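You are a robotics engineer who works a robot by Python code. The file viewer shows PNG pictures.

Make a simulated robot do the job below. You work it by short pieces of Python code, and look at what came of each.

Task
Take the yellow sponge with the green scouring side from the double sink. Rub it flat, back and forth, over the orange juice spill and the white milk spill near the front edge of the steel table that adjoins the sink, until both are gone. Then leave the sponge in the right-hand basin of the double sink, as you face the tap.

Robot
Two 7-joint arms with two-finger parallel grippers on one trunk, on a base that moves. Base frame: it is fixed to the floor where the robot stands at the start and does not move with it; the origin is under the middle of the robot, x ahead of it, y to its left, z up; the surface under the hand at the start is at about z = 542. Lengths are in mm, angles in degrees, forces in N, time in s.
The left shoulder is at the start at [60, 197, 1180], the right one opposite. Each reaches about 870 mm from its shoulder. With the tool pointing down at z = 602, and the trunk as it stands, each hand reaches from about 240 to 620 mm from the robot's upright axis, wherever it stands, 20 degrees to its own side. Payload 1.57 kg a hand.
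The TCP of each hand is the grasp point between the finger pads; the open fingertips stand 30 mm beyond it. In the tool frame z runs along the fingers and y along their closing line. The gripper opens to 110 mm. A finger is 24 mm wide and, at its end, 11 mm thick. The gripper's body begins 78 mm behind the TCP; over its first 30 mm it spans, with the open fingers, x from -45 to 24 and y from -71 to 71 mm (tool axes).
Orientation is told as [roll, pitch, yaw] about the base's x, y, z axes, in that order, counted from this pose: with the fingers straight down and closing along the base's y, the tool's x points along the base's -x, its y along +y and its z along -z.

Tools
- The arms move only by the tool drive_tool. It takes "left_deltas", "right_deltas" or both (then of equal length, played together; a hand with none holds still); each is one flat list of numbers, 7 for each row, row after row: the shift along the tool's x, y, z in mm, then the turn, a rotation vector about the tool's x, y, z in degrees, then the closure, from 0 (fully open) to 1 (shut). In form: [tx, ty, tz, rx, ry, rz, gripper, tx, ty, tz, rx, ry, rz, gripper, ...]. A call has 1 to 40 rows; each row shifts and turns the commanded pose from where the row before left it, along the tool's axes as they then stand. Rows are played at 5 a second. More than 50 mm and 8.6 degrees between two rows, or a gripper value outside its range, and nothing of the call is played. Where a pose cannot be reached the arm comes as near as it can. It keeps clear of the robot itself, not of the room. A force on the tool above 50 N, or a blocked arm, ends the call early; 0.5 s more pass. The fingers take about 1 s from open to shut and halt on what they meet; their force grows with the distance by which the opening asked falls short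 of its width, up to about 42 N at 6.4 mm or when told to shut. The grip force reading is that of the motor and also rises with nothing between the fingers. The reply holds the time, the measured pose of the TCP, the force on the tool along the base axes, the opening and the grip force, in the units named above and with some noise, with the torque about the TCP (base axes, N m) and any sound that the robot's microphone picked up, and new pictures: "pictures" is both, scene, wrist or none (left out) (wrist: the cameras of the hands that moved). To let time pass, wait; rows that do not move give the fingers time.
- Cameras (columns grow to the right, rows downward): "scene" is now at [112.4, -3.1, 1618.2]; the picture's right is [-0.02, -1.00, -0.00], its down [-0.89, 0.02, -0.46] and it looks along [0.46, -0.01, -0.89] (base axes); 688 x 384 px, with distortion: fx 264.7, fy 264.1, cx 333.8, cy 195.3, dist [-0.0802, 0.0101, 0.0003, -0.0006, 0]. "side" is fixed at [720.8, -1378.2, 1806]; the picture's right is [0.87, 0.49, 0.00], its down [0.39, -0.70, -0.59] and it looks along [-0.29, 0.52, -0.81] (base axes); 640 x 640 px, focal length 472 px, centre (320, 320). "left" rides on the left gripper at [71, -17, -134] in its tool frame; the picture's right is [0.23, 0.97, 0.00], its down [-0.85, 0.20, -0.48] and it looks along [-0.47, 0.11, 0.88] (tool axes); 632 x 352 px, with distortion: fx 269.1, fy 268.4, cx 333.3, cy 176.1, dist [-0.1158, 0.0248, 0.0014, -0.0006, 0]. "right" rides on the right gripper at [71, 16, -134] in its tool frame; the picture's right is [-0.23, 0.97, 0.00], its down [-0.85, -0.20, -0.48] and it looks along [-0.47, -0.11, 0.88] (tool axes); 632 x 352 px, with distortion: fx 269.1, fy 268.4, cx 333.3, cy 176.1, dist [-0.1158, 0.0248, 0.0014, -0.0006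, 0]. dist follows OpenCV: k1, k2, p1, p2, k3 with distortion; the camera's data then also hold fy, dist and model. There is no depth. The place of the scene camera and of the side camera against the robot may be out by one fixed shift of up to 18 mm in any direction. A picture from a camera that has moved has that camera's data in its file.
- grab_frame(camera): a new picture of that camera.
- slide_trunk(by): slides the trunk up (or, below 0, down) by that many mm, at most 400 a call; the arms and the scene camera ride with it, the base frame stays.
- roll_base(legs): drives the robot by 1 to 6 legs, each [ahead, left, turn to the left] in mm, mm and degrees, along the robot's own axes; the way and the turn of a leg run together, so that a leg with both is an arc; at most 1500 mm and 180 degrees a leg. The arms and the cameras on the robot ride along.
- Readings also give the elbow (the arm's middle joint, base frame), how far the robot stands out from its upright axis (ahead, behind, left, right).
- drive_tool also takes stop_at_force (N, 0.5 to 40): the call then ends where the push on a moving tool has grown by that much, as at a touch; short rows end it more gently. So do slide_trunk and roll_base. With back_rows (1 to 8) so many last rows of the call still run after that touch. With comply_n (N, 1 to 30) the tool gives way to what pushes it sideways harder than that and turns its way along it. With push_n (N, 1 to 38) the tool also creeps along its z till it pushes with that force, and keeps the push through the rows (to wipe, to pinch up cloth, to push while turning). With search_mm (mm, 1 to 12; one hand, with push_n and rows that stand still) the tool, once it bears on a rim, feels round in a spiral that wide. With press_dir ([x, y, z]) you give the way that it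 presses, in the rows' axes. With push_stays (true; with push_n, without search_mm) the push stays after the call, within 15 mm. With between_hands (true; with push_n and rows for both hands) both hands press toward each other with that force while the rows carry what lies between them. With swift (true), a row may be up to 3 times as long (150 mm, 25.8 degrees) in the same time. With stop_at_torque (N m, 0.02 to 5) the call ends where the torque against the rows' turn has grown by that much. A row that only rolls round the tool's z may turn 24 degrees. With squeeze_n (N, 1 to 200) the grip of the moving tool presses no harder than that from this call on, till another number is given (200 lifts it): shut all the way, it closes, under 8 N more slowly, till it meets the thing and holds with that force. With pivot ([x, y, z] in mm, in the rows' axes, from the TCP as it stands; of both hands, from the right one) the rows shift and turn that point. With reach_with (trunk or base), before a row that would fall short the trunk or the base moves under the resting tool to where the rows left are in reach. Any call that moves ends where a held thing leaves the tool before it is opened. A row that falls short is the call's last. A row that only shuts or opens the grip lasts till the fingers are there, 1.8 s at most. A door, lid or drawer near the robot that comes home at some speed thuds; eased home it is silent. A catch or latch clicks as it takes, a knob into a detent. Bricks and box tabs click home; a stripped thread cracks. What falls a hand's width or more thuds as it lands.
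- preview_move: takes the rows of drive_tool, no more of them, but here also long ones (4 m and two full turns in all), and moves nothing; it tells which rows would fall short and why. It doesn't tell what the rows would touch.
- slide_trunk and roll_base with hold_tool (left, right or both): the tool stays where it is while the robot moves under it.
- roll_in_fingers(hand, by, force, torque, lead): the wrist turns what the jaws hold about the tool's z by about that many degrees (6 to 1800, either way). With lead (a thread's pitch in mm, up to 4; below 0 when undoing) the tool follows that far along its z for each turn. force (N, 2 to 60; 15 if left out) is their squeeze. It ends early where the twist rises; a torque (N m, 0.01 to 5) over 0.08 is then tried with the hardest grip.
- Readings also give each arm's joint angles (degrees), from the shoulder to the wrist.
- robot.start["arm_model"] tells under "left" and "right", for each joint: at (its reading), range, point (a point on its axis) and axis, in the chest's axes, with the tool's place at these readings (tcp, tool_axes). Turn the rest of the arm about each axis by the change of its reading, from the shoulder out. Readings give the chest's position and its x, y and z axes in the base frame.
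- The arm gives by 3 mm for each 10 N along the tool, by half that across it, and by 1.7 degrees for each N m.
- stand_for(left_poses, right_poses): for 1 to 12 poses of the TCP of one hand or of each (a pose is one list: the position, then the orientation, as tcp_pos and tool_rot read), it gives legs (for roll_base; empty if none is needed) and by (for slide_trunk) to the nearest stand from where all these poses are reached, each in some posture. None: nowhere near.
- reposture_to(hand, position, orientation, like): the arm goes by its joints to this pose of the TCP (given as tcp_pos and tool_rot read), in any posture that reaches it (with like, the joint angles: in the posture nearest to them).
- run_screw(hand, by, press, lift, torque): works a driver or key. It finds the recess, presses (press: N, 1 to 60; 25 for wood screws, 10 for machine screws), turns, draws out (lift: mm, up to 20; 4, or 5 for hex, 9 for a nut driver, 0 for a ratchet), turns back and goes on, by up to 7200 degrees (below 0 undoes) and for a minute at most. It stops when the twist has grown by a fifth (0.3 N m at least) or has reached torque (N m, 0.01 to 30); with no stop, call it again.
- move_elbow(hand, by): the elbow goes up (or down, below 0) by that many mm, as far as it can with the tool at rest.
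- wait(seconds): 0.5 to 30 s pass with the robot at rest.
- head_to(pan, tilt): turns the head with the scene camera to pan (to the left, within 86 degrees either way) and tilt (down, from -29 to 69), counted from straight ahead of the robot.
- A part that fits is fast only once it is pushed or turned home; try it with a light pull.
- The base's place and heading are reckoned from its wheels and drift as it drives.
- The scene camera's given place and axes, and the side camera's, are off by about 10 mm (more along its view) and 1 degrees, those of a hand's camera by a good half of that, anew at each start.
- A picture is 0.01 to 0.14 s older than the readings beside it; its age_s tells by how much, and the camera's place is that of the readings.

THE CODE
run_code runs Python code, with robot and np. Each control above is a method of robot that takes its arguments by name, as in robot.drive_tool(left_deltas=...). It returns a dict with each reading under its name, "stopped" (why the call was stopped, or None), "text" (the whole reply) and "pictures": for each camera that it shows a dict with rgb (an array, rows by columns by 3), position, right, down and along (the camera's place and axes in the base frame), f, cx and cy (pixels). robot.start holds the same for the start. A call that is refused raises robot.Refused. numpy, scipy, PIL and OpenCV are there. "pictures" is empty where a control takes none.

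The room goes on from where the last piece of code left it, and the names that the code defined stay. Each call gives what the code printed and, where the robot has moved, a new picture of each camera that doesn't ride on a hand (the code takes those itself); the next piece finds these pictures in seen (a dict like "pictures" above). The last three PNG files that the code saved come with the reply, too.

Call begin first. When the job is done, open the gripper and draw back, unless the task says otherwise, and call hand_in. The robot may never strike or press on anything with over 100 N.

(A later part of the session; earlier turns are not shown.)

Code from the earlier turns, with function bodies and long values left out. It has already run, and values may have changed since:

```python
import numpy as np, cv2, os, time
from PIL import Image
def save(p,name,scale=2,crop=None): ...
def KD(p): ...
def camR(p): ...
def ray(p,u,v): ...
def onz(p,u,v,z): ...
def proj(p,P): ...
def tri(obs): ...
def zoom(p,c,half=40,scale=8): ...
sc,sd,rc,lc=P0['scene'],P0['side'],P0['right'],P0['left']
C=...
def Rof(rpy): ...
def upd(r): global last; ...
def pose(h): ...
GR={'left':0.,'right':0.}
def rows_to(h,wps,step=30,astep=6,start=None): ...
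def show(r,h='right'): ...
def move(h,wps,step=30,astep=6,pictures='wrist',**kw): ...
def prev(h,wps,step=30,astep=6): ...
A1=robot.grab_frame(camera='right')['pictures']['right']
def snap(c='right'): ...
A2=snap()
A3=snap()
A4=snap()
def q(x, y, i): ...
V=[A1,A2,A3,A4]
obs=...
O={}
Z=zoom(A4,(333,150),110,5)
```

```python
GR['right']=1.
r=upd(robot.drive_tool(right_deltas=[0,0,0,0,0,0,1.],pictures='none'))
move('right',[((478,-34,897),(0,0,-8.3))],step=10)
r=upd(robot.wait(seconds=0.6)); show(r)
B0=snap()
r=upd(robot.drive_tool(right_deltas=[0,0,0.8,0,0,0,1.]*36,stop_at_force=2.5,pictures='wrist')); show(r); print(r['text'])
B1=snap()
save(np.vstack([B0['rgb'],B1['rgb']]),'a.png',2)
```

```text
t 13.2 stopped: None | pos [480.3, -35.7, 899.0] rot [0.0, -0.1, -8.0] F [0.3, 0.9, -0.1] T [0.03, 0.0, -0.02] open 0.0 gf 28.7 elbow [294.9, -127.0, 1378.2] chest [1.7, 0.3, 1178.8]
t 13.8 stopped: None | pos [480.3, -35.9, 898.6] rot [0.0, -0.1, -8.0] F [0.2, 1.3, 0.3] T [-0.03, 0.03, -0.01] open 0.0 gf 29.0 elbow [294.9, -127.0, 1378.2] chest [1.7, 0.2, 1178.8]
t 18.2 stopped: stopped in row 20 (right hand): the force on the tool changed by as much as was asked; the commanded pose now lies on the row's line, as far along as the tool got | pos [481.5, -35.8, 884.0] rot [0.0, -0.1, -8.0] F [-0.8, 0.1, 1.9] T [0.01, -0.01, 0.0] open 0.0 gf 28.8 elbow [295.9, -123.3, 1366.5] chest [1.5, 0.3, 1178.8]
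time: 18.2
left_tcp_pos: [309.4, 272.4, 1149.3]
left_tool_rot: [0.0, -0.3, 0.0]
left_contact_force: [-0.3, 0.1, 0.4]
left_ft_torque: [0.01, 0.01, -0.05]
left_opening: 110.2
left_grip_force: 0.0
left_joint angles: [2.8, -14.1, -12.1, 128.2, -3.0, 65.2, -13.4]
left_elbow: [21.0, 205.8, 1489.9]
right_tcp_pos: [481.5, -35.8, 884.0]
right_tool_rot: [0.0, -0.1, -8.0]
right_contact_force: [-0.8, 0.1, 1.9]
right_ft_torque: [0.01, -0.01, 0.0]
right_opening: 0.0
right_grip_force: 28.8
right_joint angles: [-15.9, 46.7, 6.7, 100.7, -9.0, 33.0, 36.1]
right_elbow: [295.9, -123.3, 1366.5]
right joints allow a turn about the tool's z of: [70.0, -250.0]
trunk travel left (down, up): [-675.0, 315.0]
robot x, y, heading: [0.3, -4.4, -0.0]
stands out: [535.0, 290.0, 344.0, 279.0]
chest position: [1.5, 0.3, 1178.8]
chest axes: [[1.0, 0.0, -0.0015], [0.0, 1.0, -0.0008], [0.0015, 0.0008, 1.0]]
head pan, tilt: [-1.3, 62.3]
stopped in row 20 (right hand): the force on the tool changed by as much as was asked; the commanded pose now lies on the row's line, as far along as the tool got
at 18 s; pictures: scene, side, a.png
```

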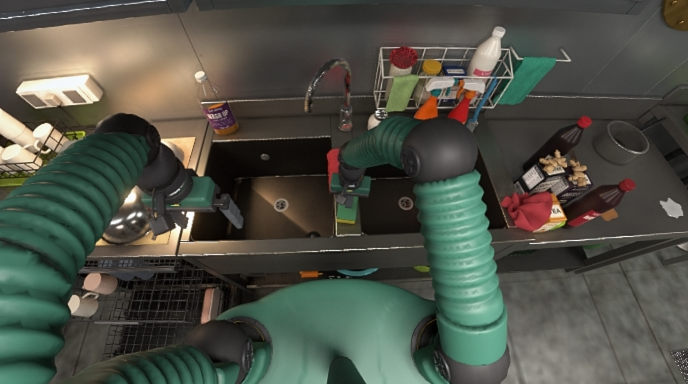

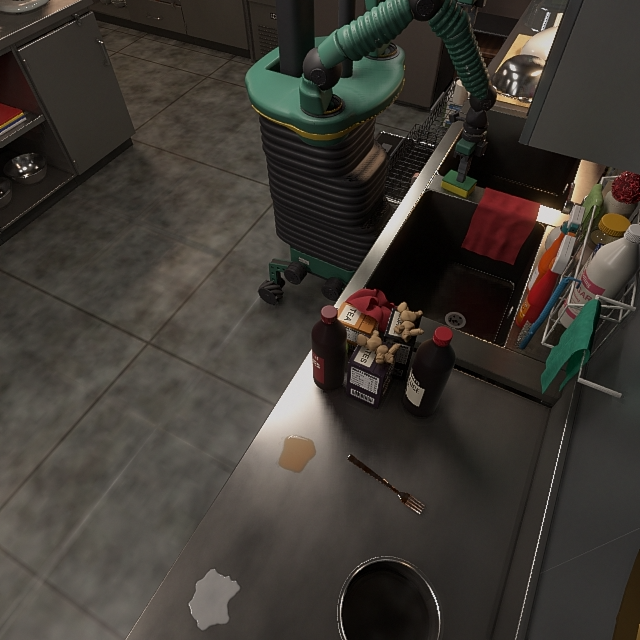

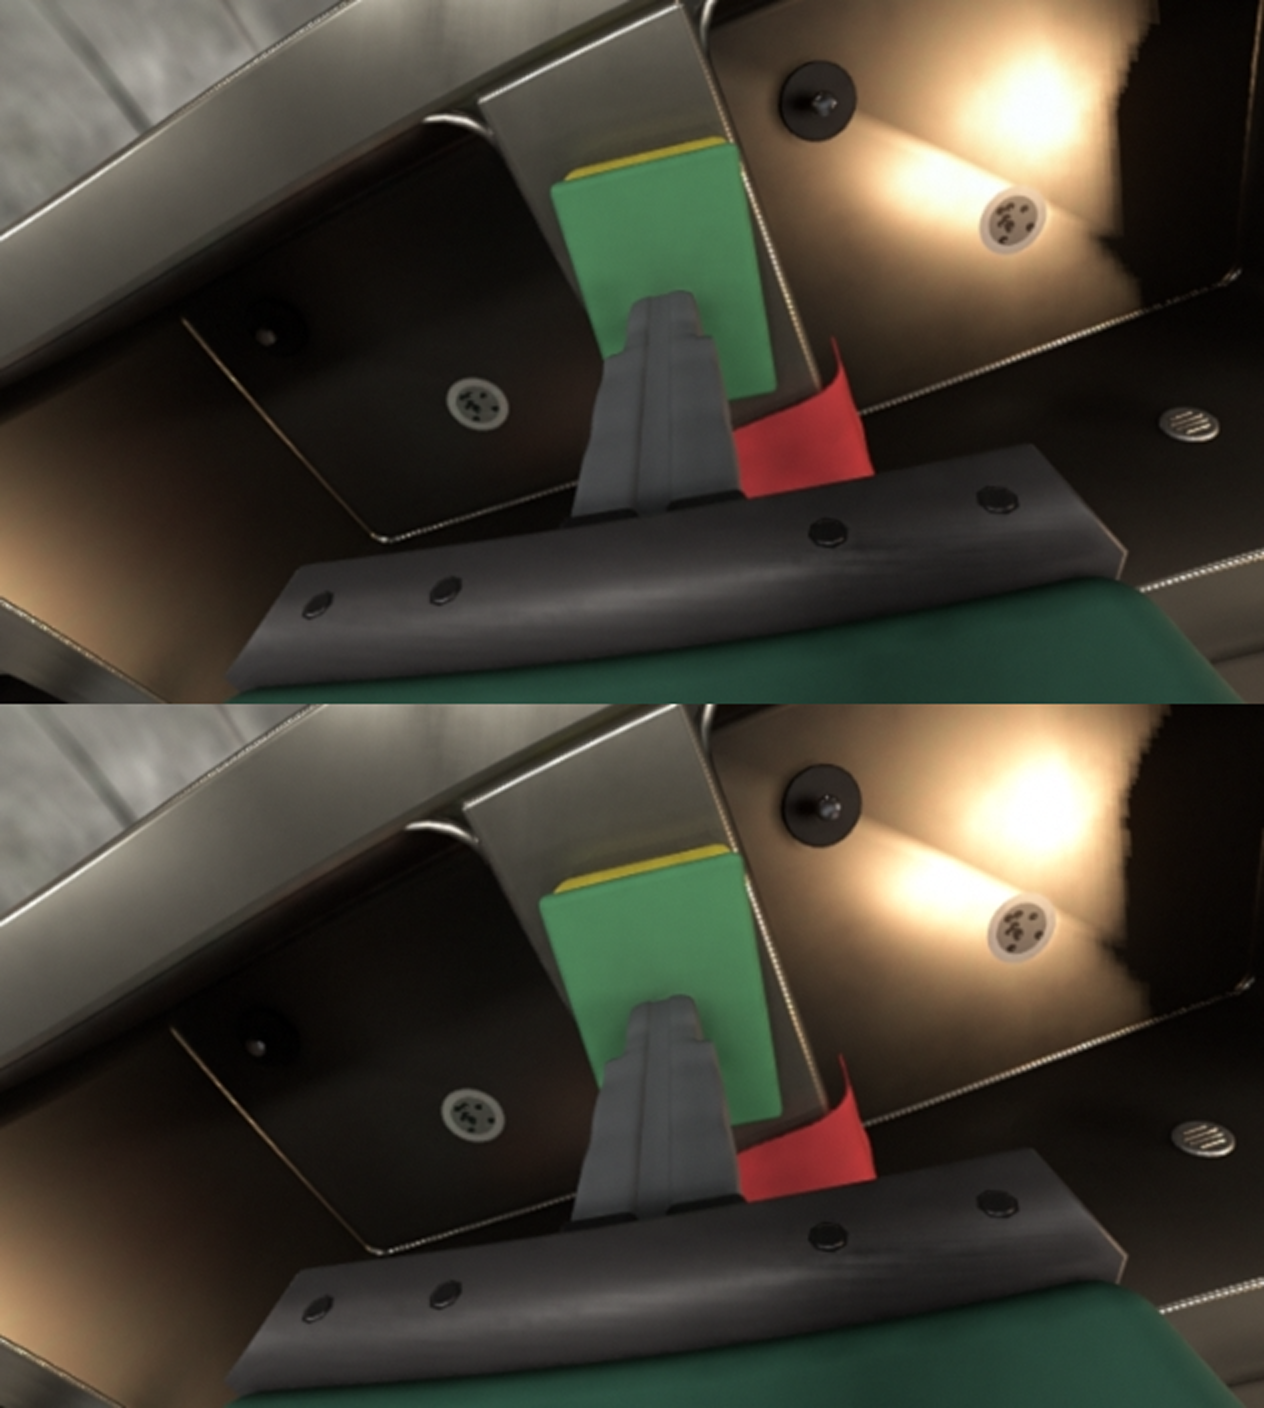

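```python
move('right',[((478,-34,900),(0,0,-8.3))],step=10)
GR['right']=0.1
r=upd(robot.drive_tool(right_deltas=[0,0,0,0,0,0,0.1],pictures='none')); show(r)
move('right',[((478,-34,863),(0,0,-8.3))],step=5,stop_at_force=5)
B2=snap(); S2=snap('side')
Image.fromarray(np.vstack([cv2.resize(B2['rgb'],None,fx=2,fy=2,interpolation=cv2.INTER_CUBIC),cv2.copyMakeBorder(zoom(S2,(460,175)),0,0,0,624,0)])).save('a.png')
```

```text
t 19.1 stopped: None | pos [475.1, -33.6, 899.0] rot [0.0, -0.1, -8.5] F [-1.1, 0.0, -0.2] T [0.01, -0.02, -0.01] open 0.0 gf 28.5 elbow [292.2, -128.7, 1380.6] chest [1.7, 0.2, 1178.8]
t 20.4 stopped: None | pos [475.6, -34.1, 899.9] rot [0.0, -0.2, -8.5] F [0.0, -0.3, 0.7] T [-0.02, -0.04, 0.03] open 98.9 gf 0.0 elbow [289.9, -125.6, 1377.2] chest [1.9, 0.3, 1178.8]
t 22.4 stopped: None | pos [477.3, -31.8, 861.8] rot [0.0, -0.2, -8.5] F [1.2, -1.0, 0.2] T [-0.01, 0.01, -0.01] open 98.9 gf 0.0 elbow [307.8, -118.8, 1353.8] chest [1.9, 0.3, 1178.8]
at 22 s; pictures: scene, side, a.png
```

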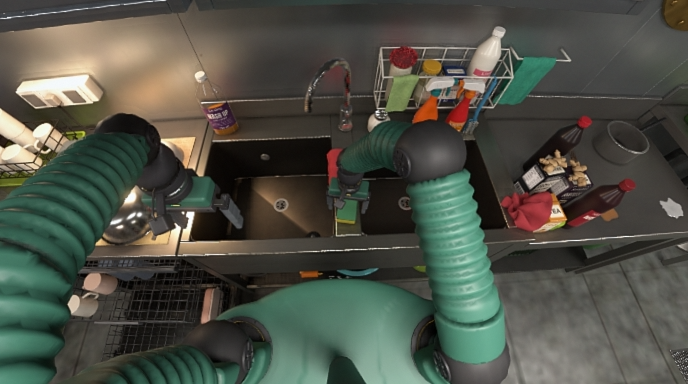

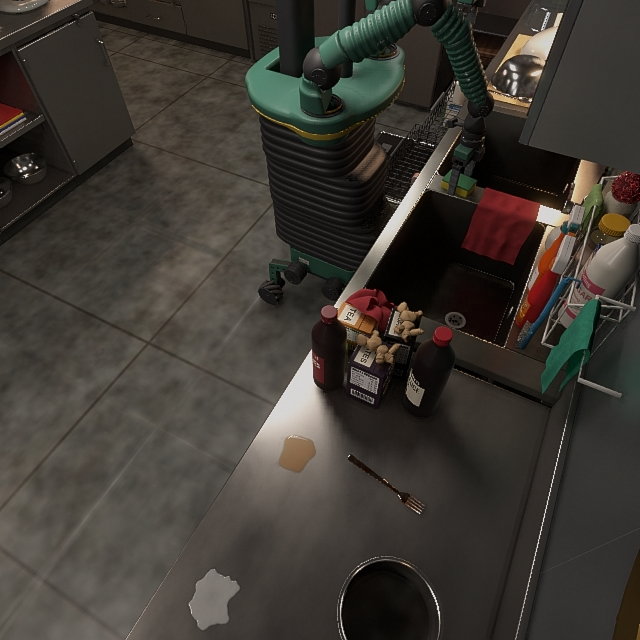

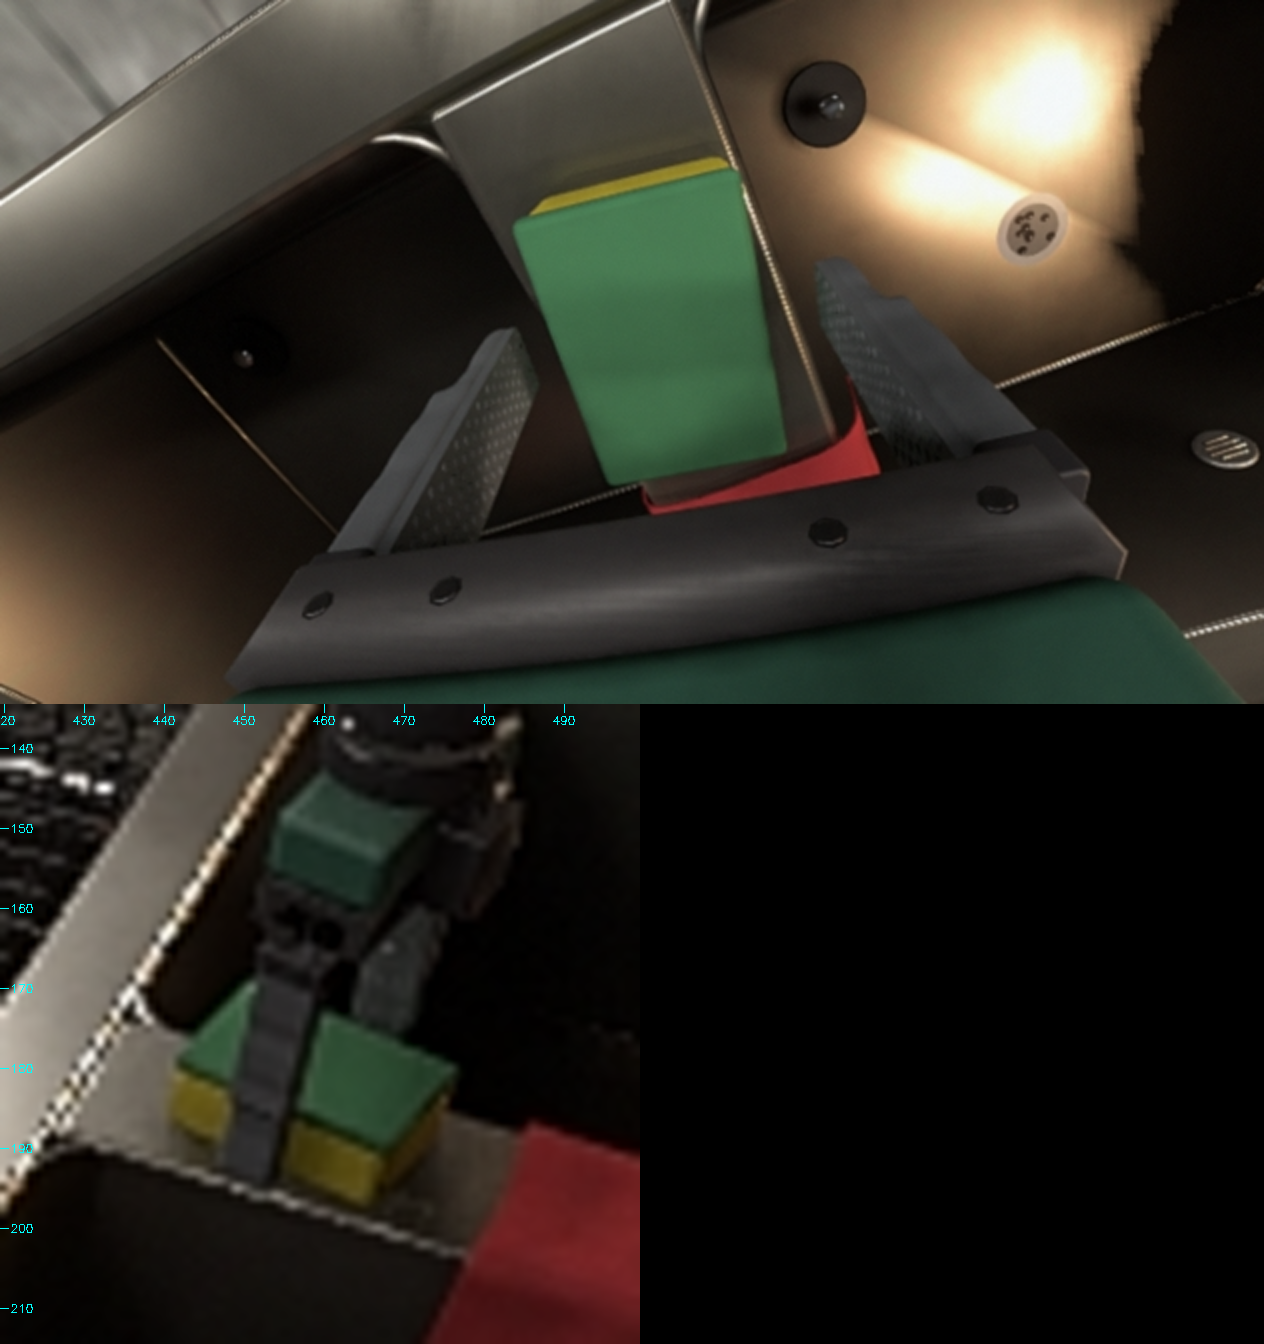

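```python
r=upd(robot.drive_tool(right_deltas=[0,-2,-1,0,0,0,0.3, 0,0,0,0,0,0,0.3],pictures='none')); show(r)
GR['right']=1.
r=upd(robot.drive_tool(right_deltas=[0,0,0,0,0,0,1.]*3,squeeze_n=30,pictures='none')); show(r)
r=upd(robot.wait(seconds=0.6)); show(r)
GRASP=pose('right')
B3=snap(); S3=snap('side')
Image.fromarray(np.vstack([cv2.resize(B3['rgb'],None,fx=2,fy=2,interpolation=cv2.INTER_CUBIC),cv2.copyMakeBorder(zoom(S3,(460,175)),0,0,0,624,0)])).save('a.png')
```

```text
t 23.0 stopped: None | pos [477.4, -36.1, 863.6] rot [0.0, -0.2, -8.5] F [-0.3, 0.5, -0.3] T [0.01, 0.0, -0.03] open 77.0 gf 0.1 elbow [308.5, -117.3, 1356.8] chest [1.7, 0.2, 1178.8]
t 26.1 stopped: None | pos [476.8, -35.6, 865.4] rot [-0.3, 0.0, -8.6] F [-0.6, 0.1, 5.0] T [-0.03, 0.01, -0.02] open 21.4 gf 22.6 elbow [302.8, -120.2, 1356.8] chest [1.1, 1.0, 1179.6]
t 26.7 stopped: None | pos [476.8, -35.6, 865.4] rot [-0.3, 0.0, -8.6] F [0.5, -0.8, 5.2] T [-0.02, -0.02, -0.03] open 21.4 gf 22.7 elbow [302.8, -120.2, 1356.8] chest [1.1, 1.0, 1179.6]
at 27 s; pictures: scene, side, a.png
```

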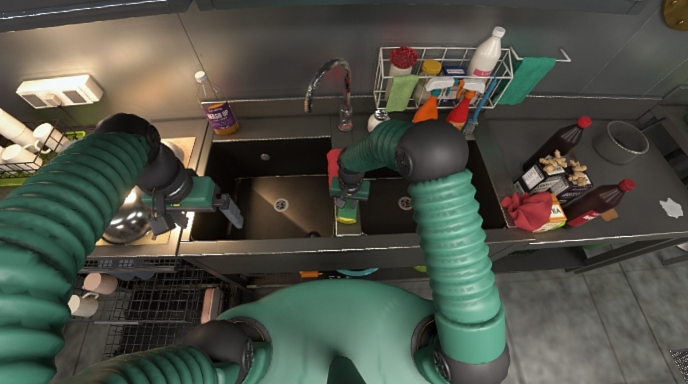

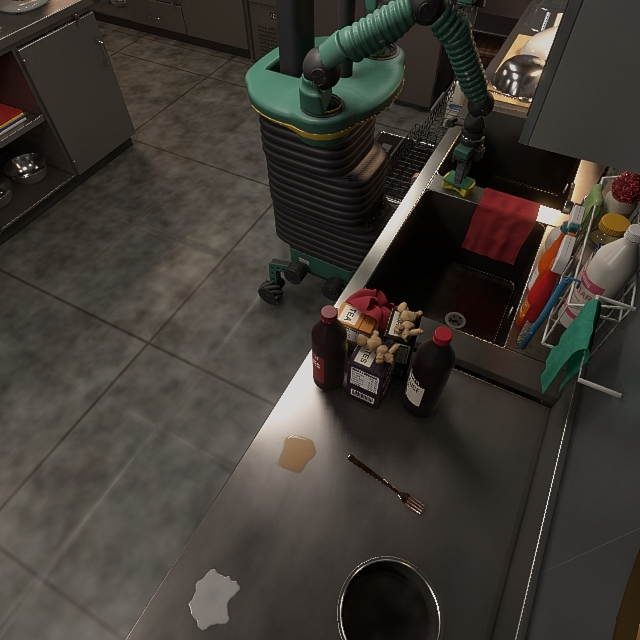

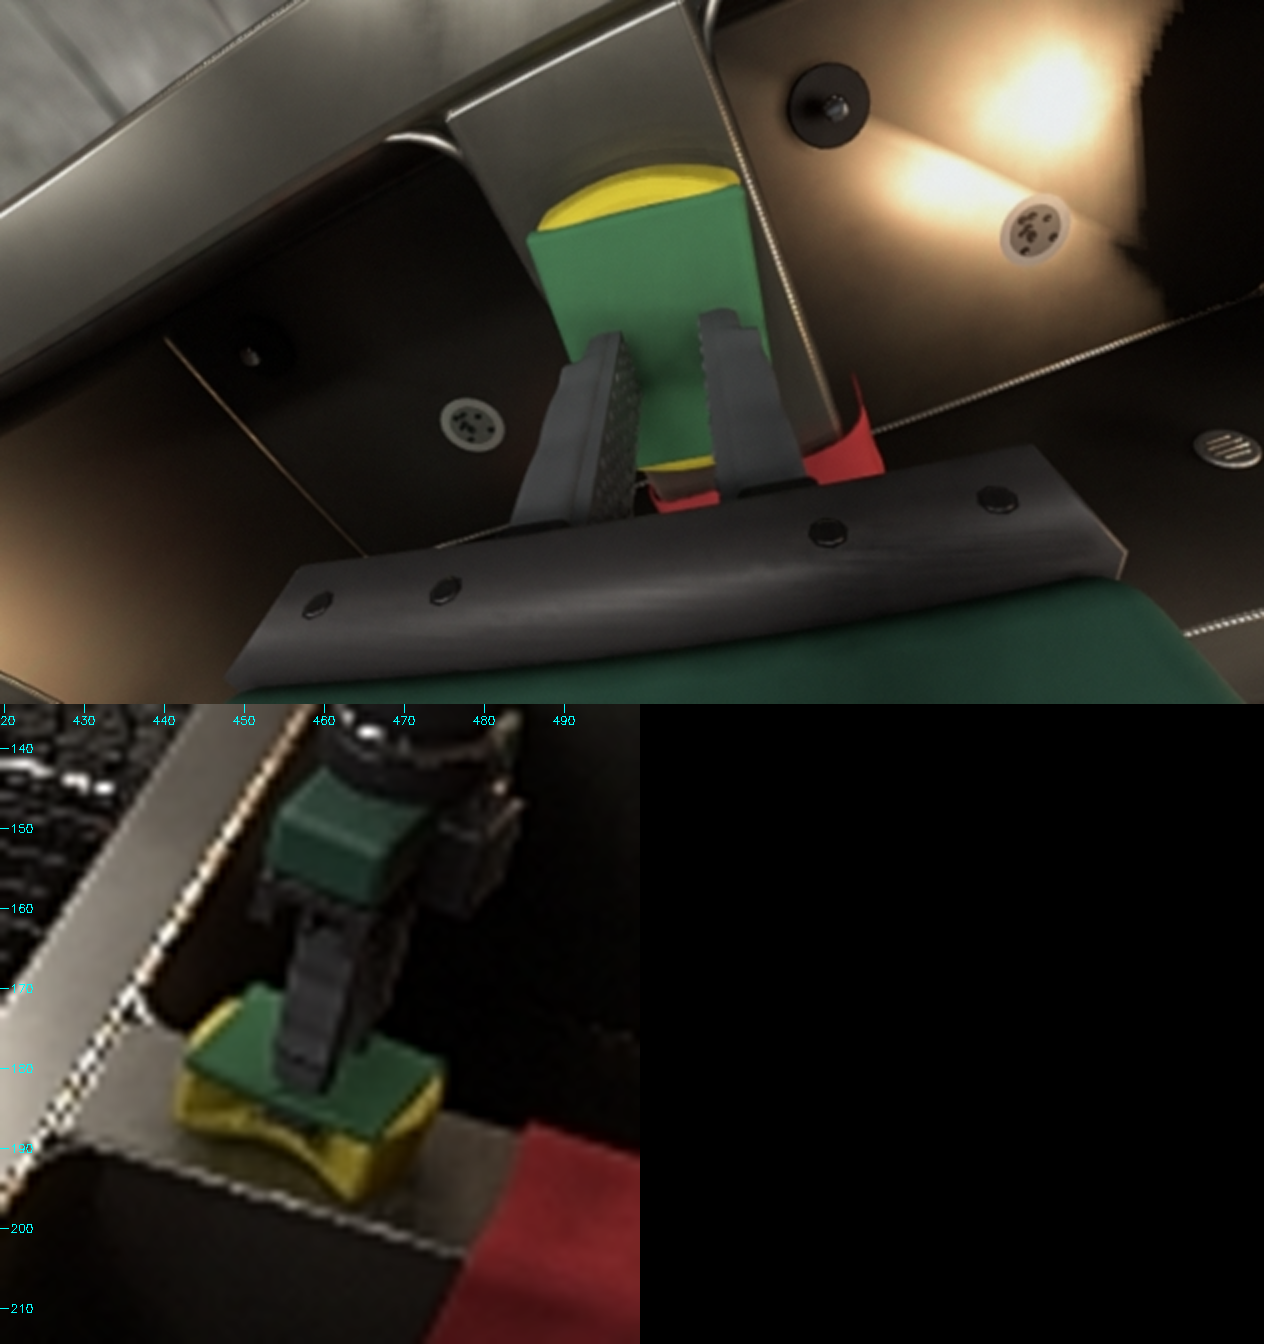

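```python
GR['right']=0.70
r=upd(robot.drive_tool(right_deltas=[0,0,0,0,0,0,0.76,0,0,0,0,0,0,0.70,0,0,0,0,0,0,0.70],pictures='none')); show(r)
r=upd(robot.wait(seconds=0.6)); show(r)
B3=snap(); S3=snap('side')
Image.fromarray(np.vstack([cv2.resize(B3['rgb'],None,fx=2,fy=2,interpolation=cv2.INTER_CUBIC),cv2.copyMakeBorder(zoom(S3,(460,175)),0,0,0,624,0)])).save('a.png')
```

```text
t 28.1 stopped: None | pos [477.4, -34.7, 866.6] rot [-0.2, 0.2, -8.5] F [-0.7, -0.6, 1.4] T [0.04, -0.05, 0.01] open 34.9 gf 9.5 elbow [302.8, -120.2, 1356.8] chest [1.2, 0.7, 1179.9]
t 28.7 stopped: None | pos [477.4, -36.3, 866.3] rot [-0.2, 0.2, -8.5] F [0.5, 0.0, 3.0] T [-0.01, -0.05, 0.01] open 34.9 gf 9.6 elbow [305.1, -121.5, 1356.2] chest [1.1, 0.7, 1180.0]
at 29 s; pictures: scene, side, a.png
```

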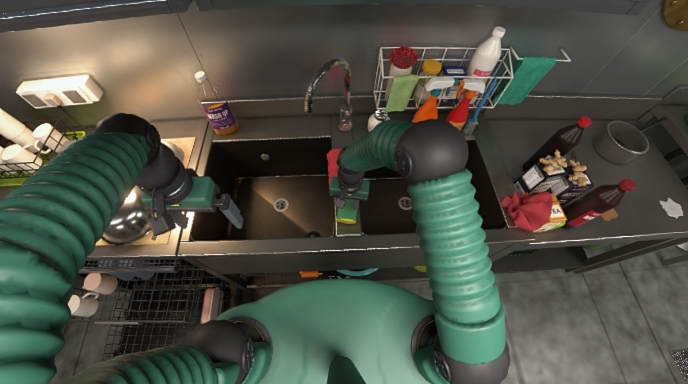

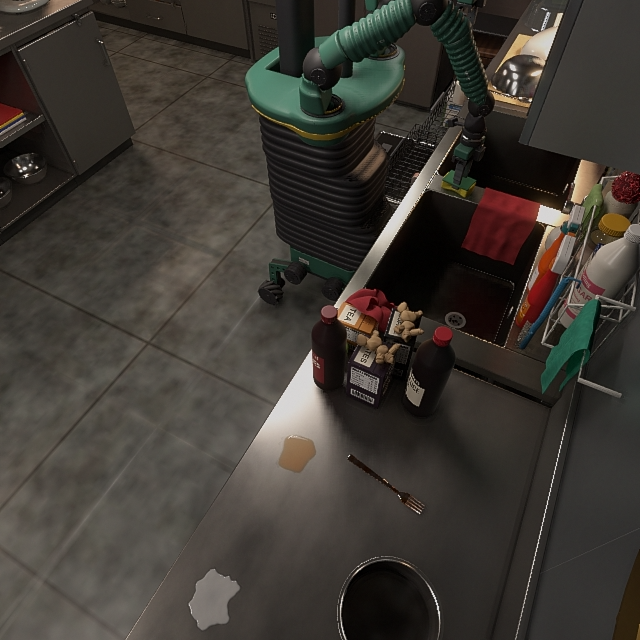

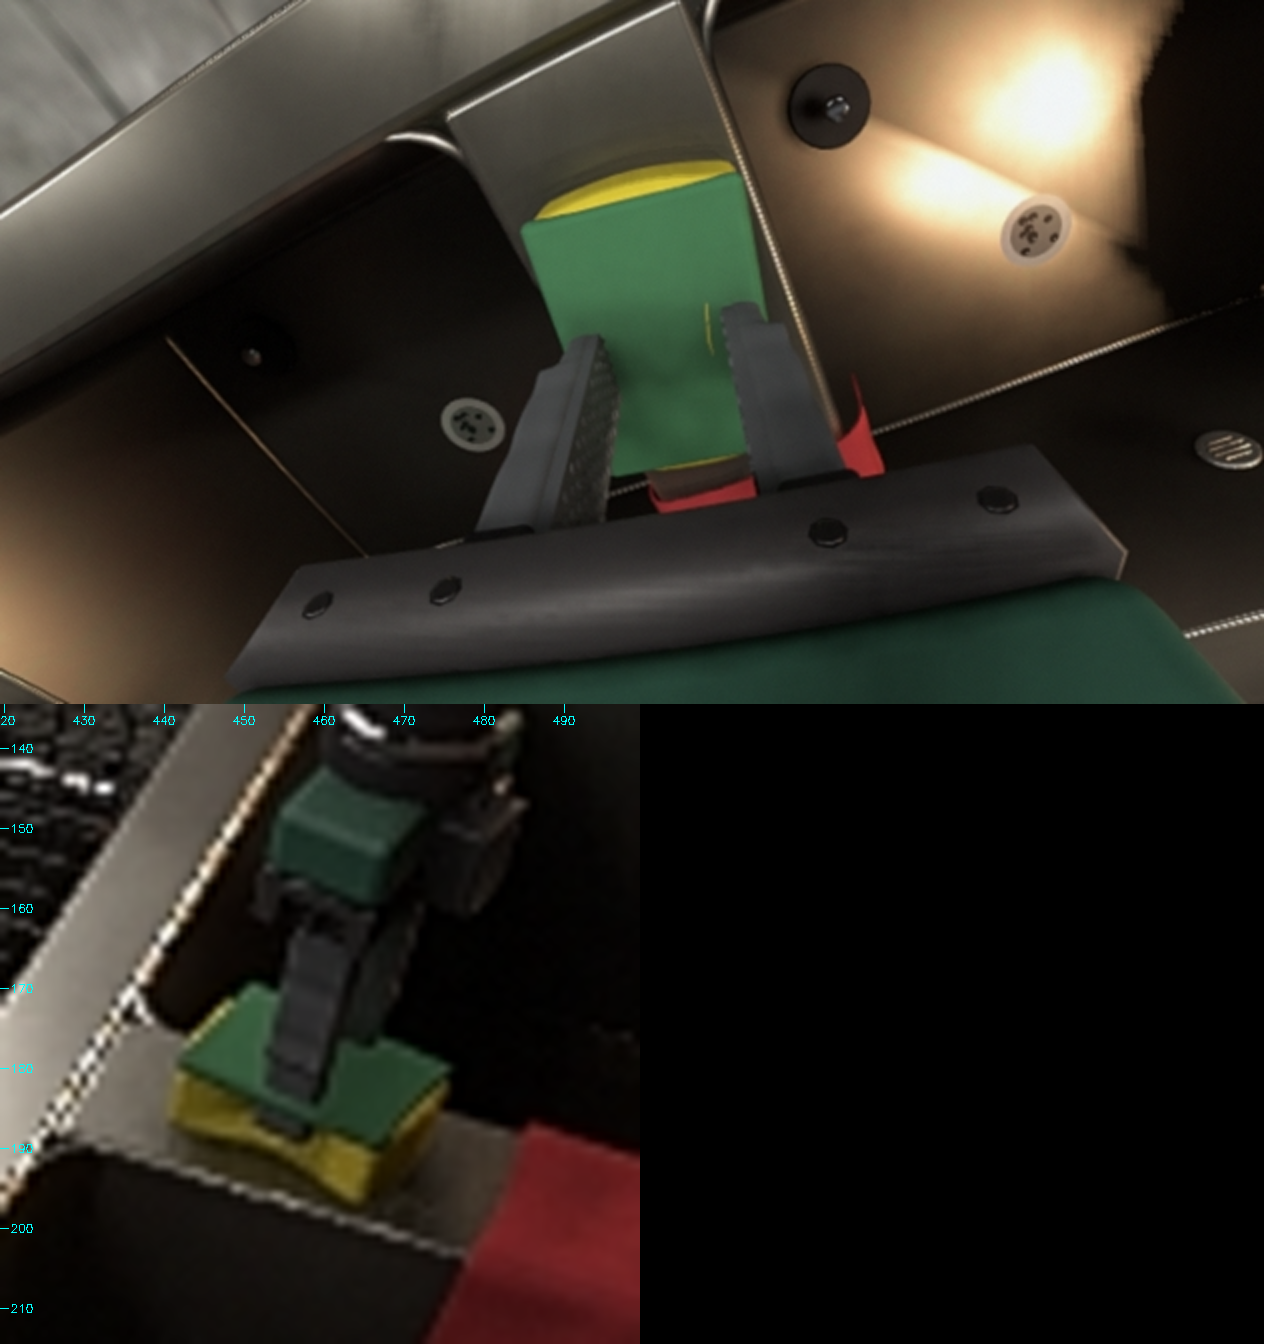

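```python
GR['right']=0.735
r=upd(robot.drive_tool(right_deltas=[0,0,0,0,0,0,0.735]*2,pictures='none')); show(r)
move('right',[((477,-36,930),(0,0,-8.3))],step=8)
move('right',[((450,-80,1020),(0,0,0))],step=20)
B4=snap(); S4=snap('side'); L4=snap('left')
c=proj(S4,pose('right')[0])[0]
Image.fromarray(np.vstack([cv2.resize(B4['rgb'],None,fx=2,fy=2,interpolation=cv2.INTER_CUBIC),cv2.copyMakeBorder(zoom(S4,c),0,0,0,624,0)])).save('a.png')
```

```text
t 29.5 stopped: None | pos [477.3, -36.5, 866.8] rot [-0.2, 0.2, -8.5] F [0.4, -0.3, 3.3] T [0.01, 0.0, -0.02] open 30.7 gf 11.7 elbow [305.1, -121.5, 1356.2] chest [1.0, 0.7, 1180.0]
t 31.5 stopped: None | pos [479.0, -35.2, 925.2] rot [0.2, -0.2, -8.5] F [-1.2, 0.3, 0.8] T [-0.01, 0.02, 0.03] open 30.6 gf 11.3 elbow [280.4, -131.6, 1392.2] chest [1.1, 0.6, 1179.9]
t 33.2 stopped: None | pos [450.7, -80.2, 1020.7] rot [-0.2, 0.0, 0.2] F [-0.1, 1.1, 0.5] T [-0.01, -0.01, 0.02] open 30.6 gf 11.6 elbow [214.6, -170.5, 1450.8] chest [1.6, 1.4, 1178.4]
at 33 s; pictures: scene, side, a.png
```

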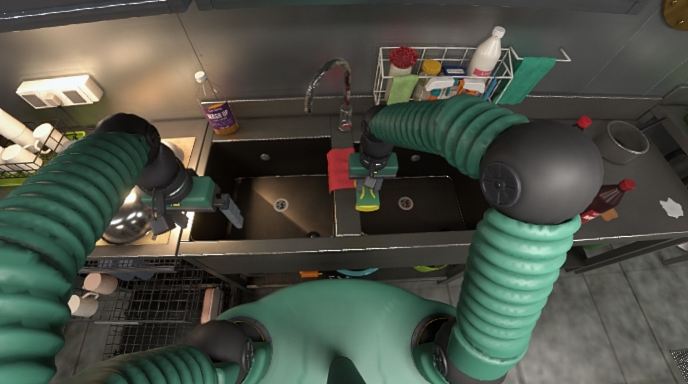

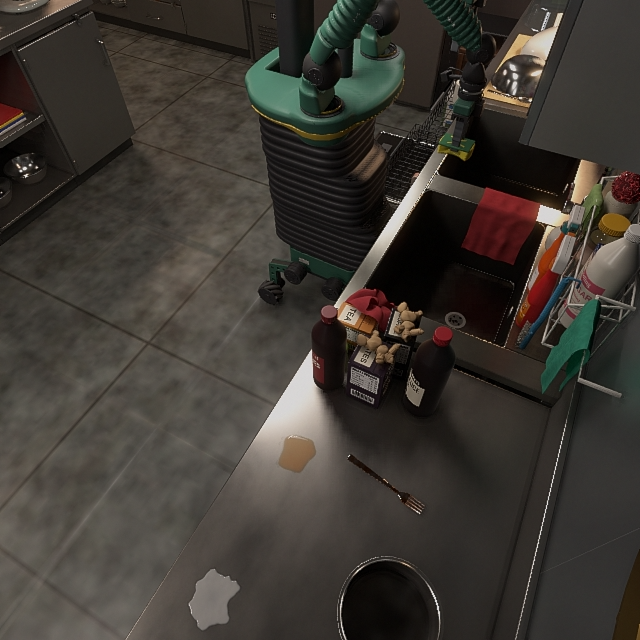

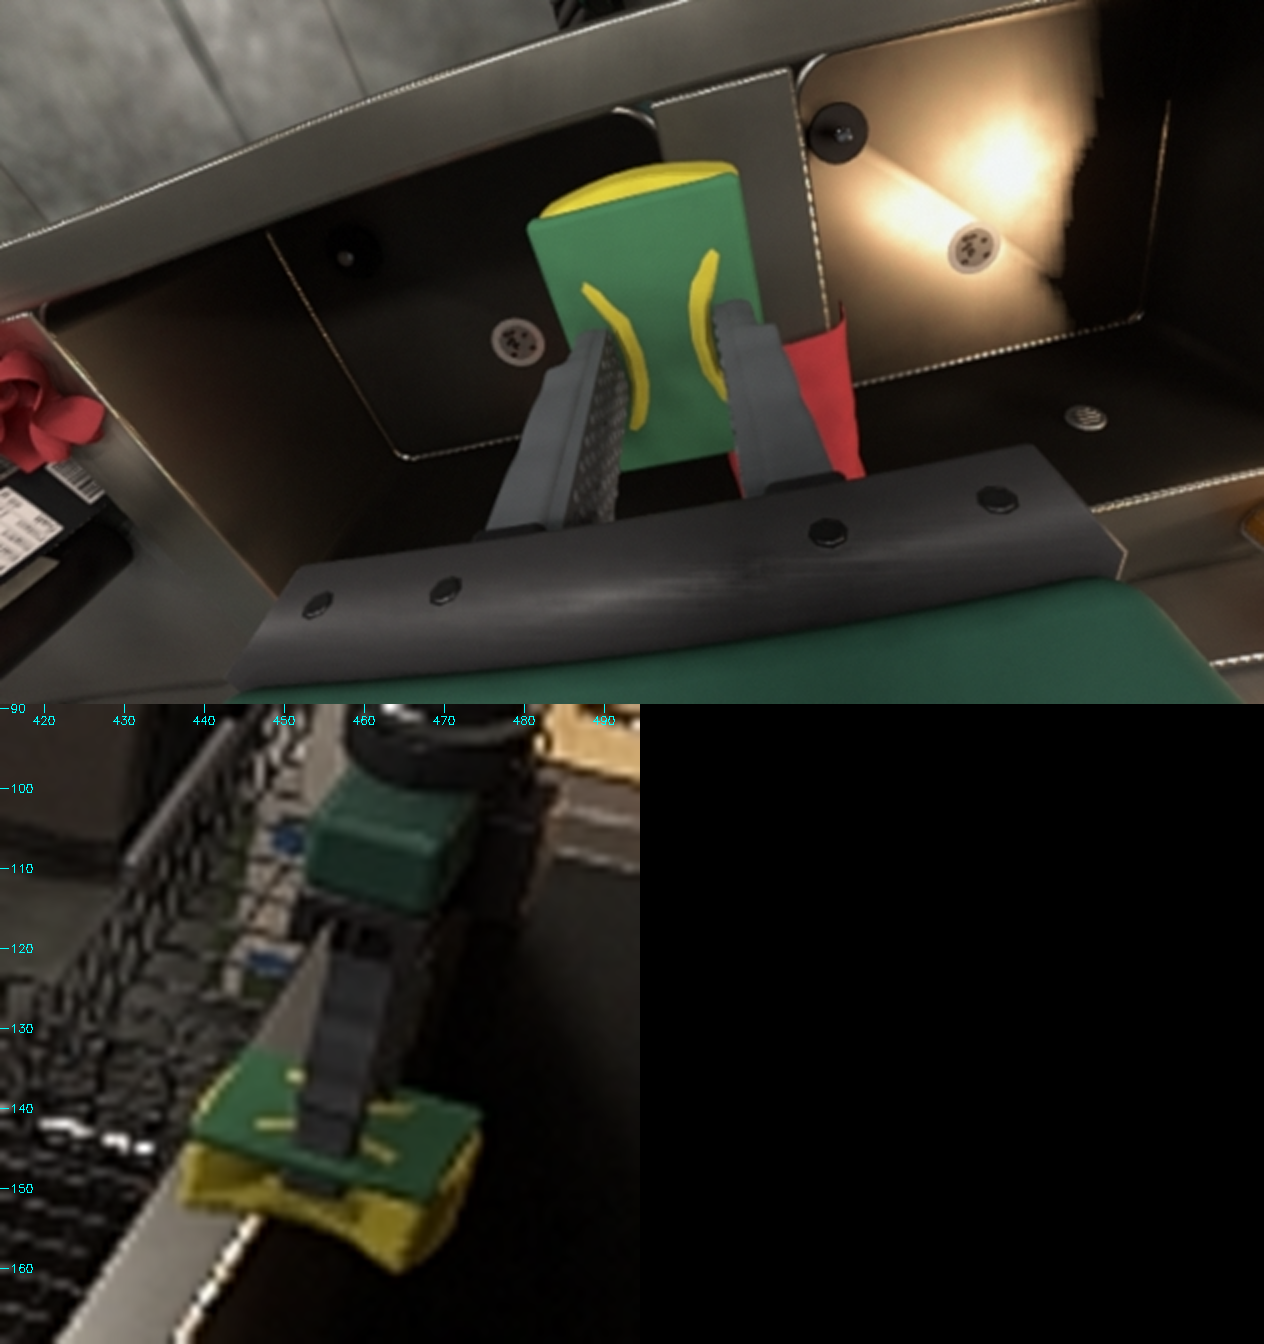

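```python
move('right',[((420,-90,1160),(0,0,0)),((340,-110,1180),(0,0,0))],step=20)
r=upd(robot.head_to(pan=-60,tilt=55)); H1=r['pictures']['scene']
r=upd(robot.head_to(pan=-85,tilt=60)); H2=r['pictures']['scene']
save(np.vstack([H1['rgb'],H2['rgb']]),'h.png',2)
print(r['text'])
```

```text
t 36.4 stopped: None | pos [337.9, -114.3, 1181.1] rot [0.4, -0.1, 0.2] F [-0.5, 0.3, 0.6] T [0.0, -0.03, 0.0] open 30.6 gf 11.4 elbow [41.9, -191.1, 1489.7] chest [0.8, 0.5, 1178.8]
time: 39.3
left_tcp_pos: [309.4, 271.9, 1149.4]
left_tool_rot: [0.0, -0.3, 0.0]
left_contact_force: [-0.1, -0.3, -0.2]
left_ft_torque: [0.02, -0.01, -0.01]
left_opening: 110.2
left_grip_force: 0.0
left_joint angles: [2.8, -13.9, -12.1, 128.1, -3.0, 65.2, -13.4]
left_elbow: [18.1, 200.1, 1487.7]
right_tcp_pos: [338.9, -113.3, 1179.2]
right_tool_rot: [0.4, -0.1, 0.2]
right_contact_force: [0.8, -0.2, 0.2]
right_ft_torque: [0.0, -0.03, 0.01]
right_opening: 30.6
right_grip_force: 11.5
right_joint angles: [-4.6, -9.5, 10.7, 118.5, 2.2, 70.6, 14.2]
right_elbow: [45.3, -191.6, 1492.8]
trunk travel left (down, up): [-675.0, 315.0]
robot x, y, heading: [0.3, -4.4, -0.0]
stands out: [383.0, 290.0, 344.0, 269.0]
chest position: [1.2, 0.5, 1178.8]
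chest axes: [[1.0, 0.0, -0.0009], [0.0, 1.0, -0.0004], [0.0009, 0.0004, 1.0]]
head pan, tilt: [-85.0, 60.0]
at 39 s; pictures: scene, side, h.png
```

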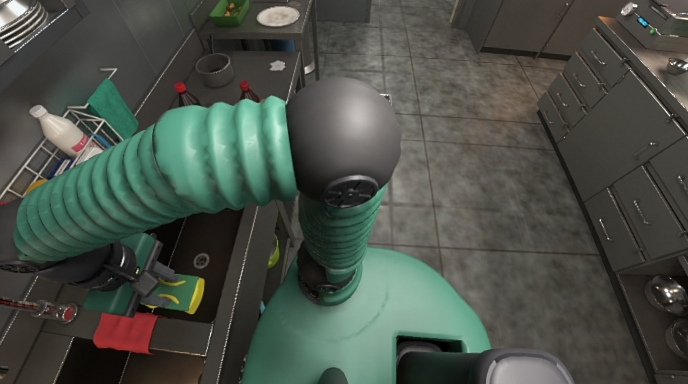

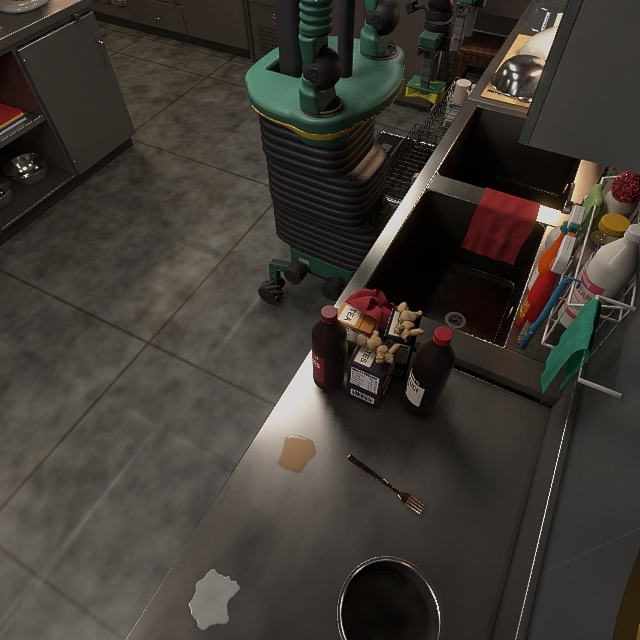

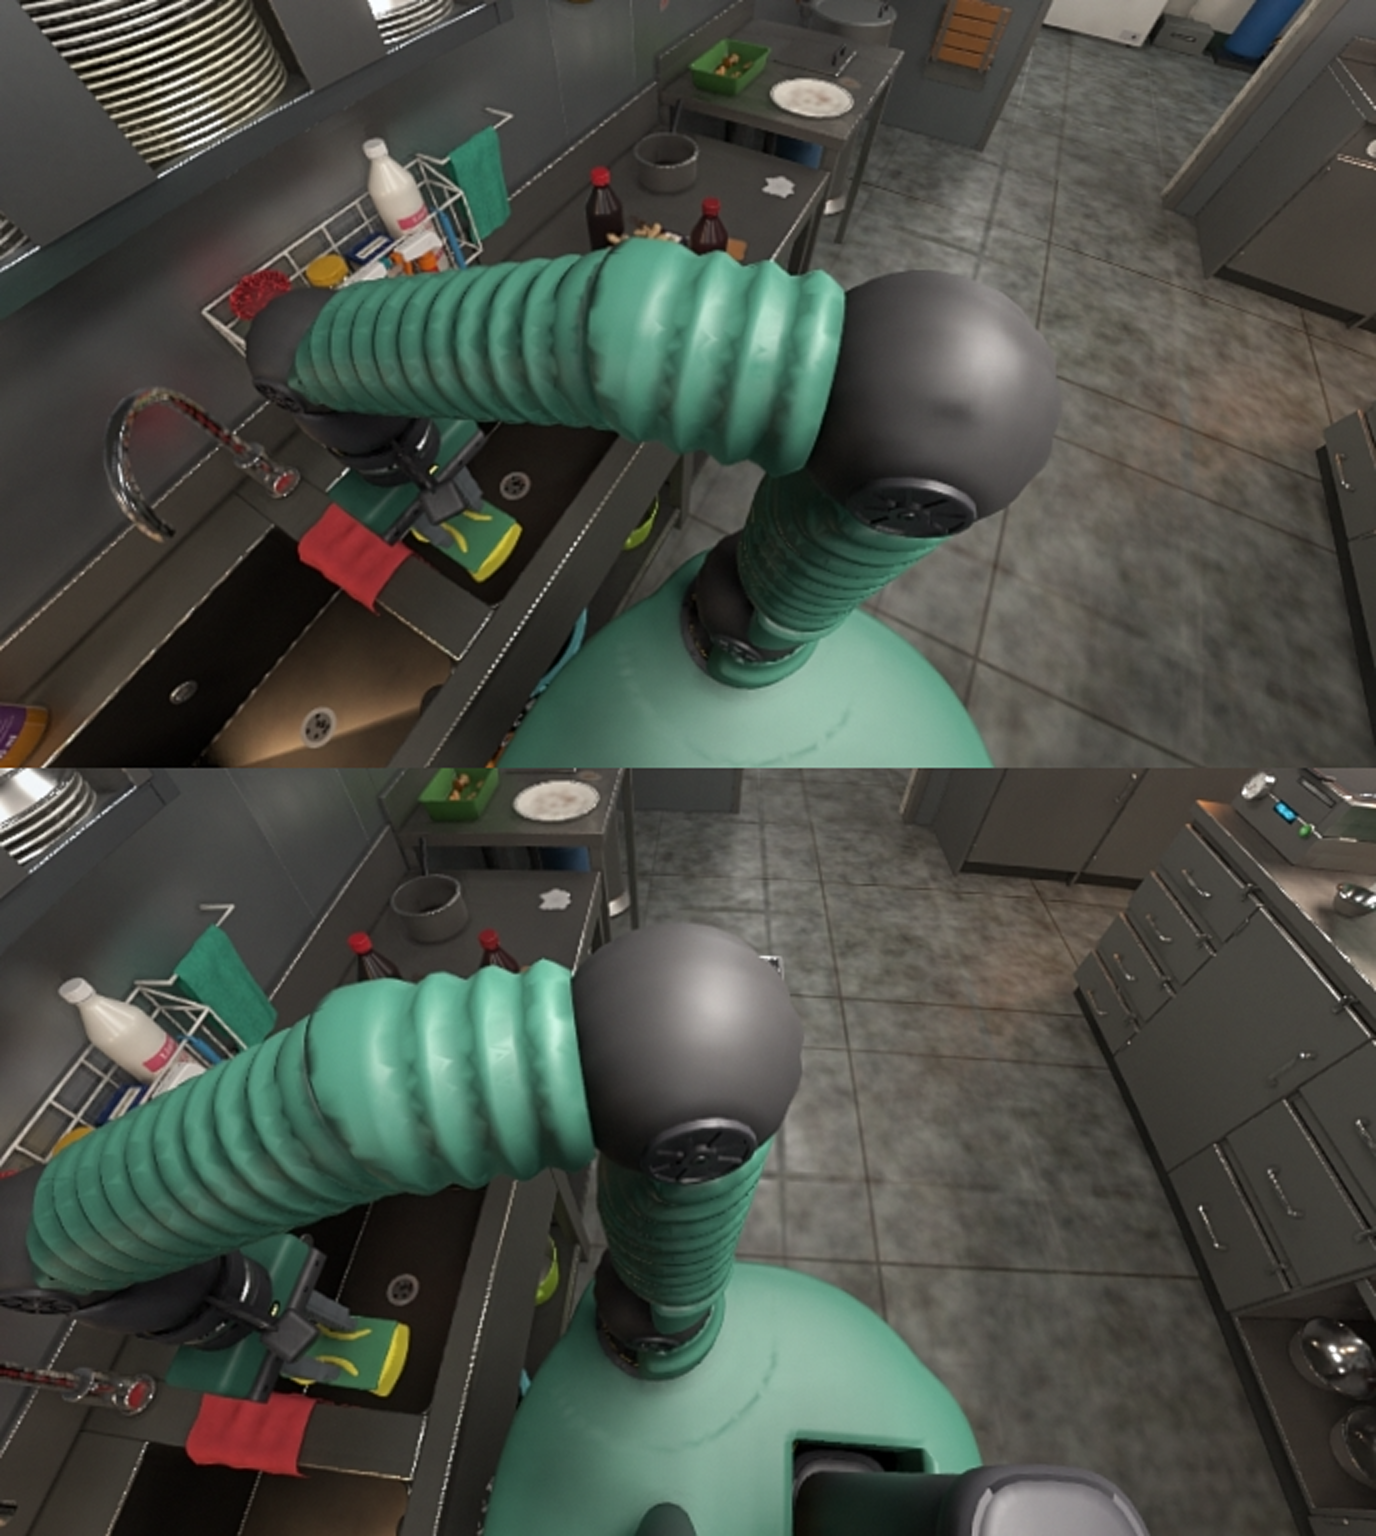

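```python
r=upd(robot.head_to(pan=-10,tilt=60))
r=upd(robot.roll_base(legs=[[-15,-250,0],[0,-300,0]])); show(r); print(r['robot x, y, heading'])
if not r['stopped']:
    H3=r['pictures']['scene']
    r=upd(robot.roll_base(legs=[[0,-530,0]])); show(r); print(r['robot x, y, heading'])
H4=snap('scene'); B5=snap()
save(H4,'h.png',2); save(B5,'a.png',2)
```

```text
t 45.3 stopped: None | pos [330.4, -665.2, 1178.7] rot [0.9, -0.1, 1.3] F [0.8, -0.7, -0.2] T [0.08, -0.01, 0.02] open 30.6 gf 11.5 elbow [37.6, -738.5, 1490.5] chest [-8.6, -560.4, 1178.8]
[-12.0, -547.4, 1.2]
t 48.4 stopped: None | pos [338.9, -1188.3, 1178.4] rot [0.7, -0.1, 1.5] F [-0.3, -0.6, -0.7] T [0.04, -0.02, 0.02] open 30.6 gf 11.2 elbow [46.9, -1270.9, 1489.7] chest [-1.0, -1085.0, 1180.0]
[-1.4, -1079.5, 1.6]
at 48 s; pictures: scene, side, h.png, a.png
```

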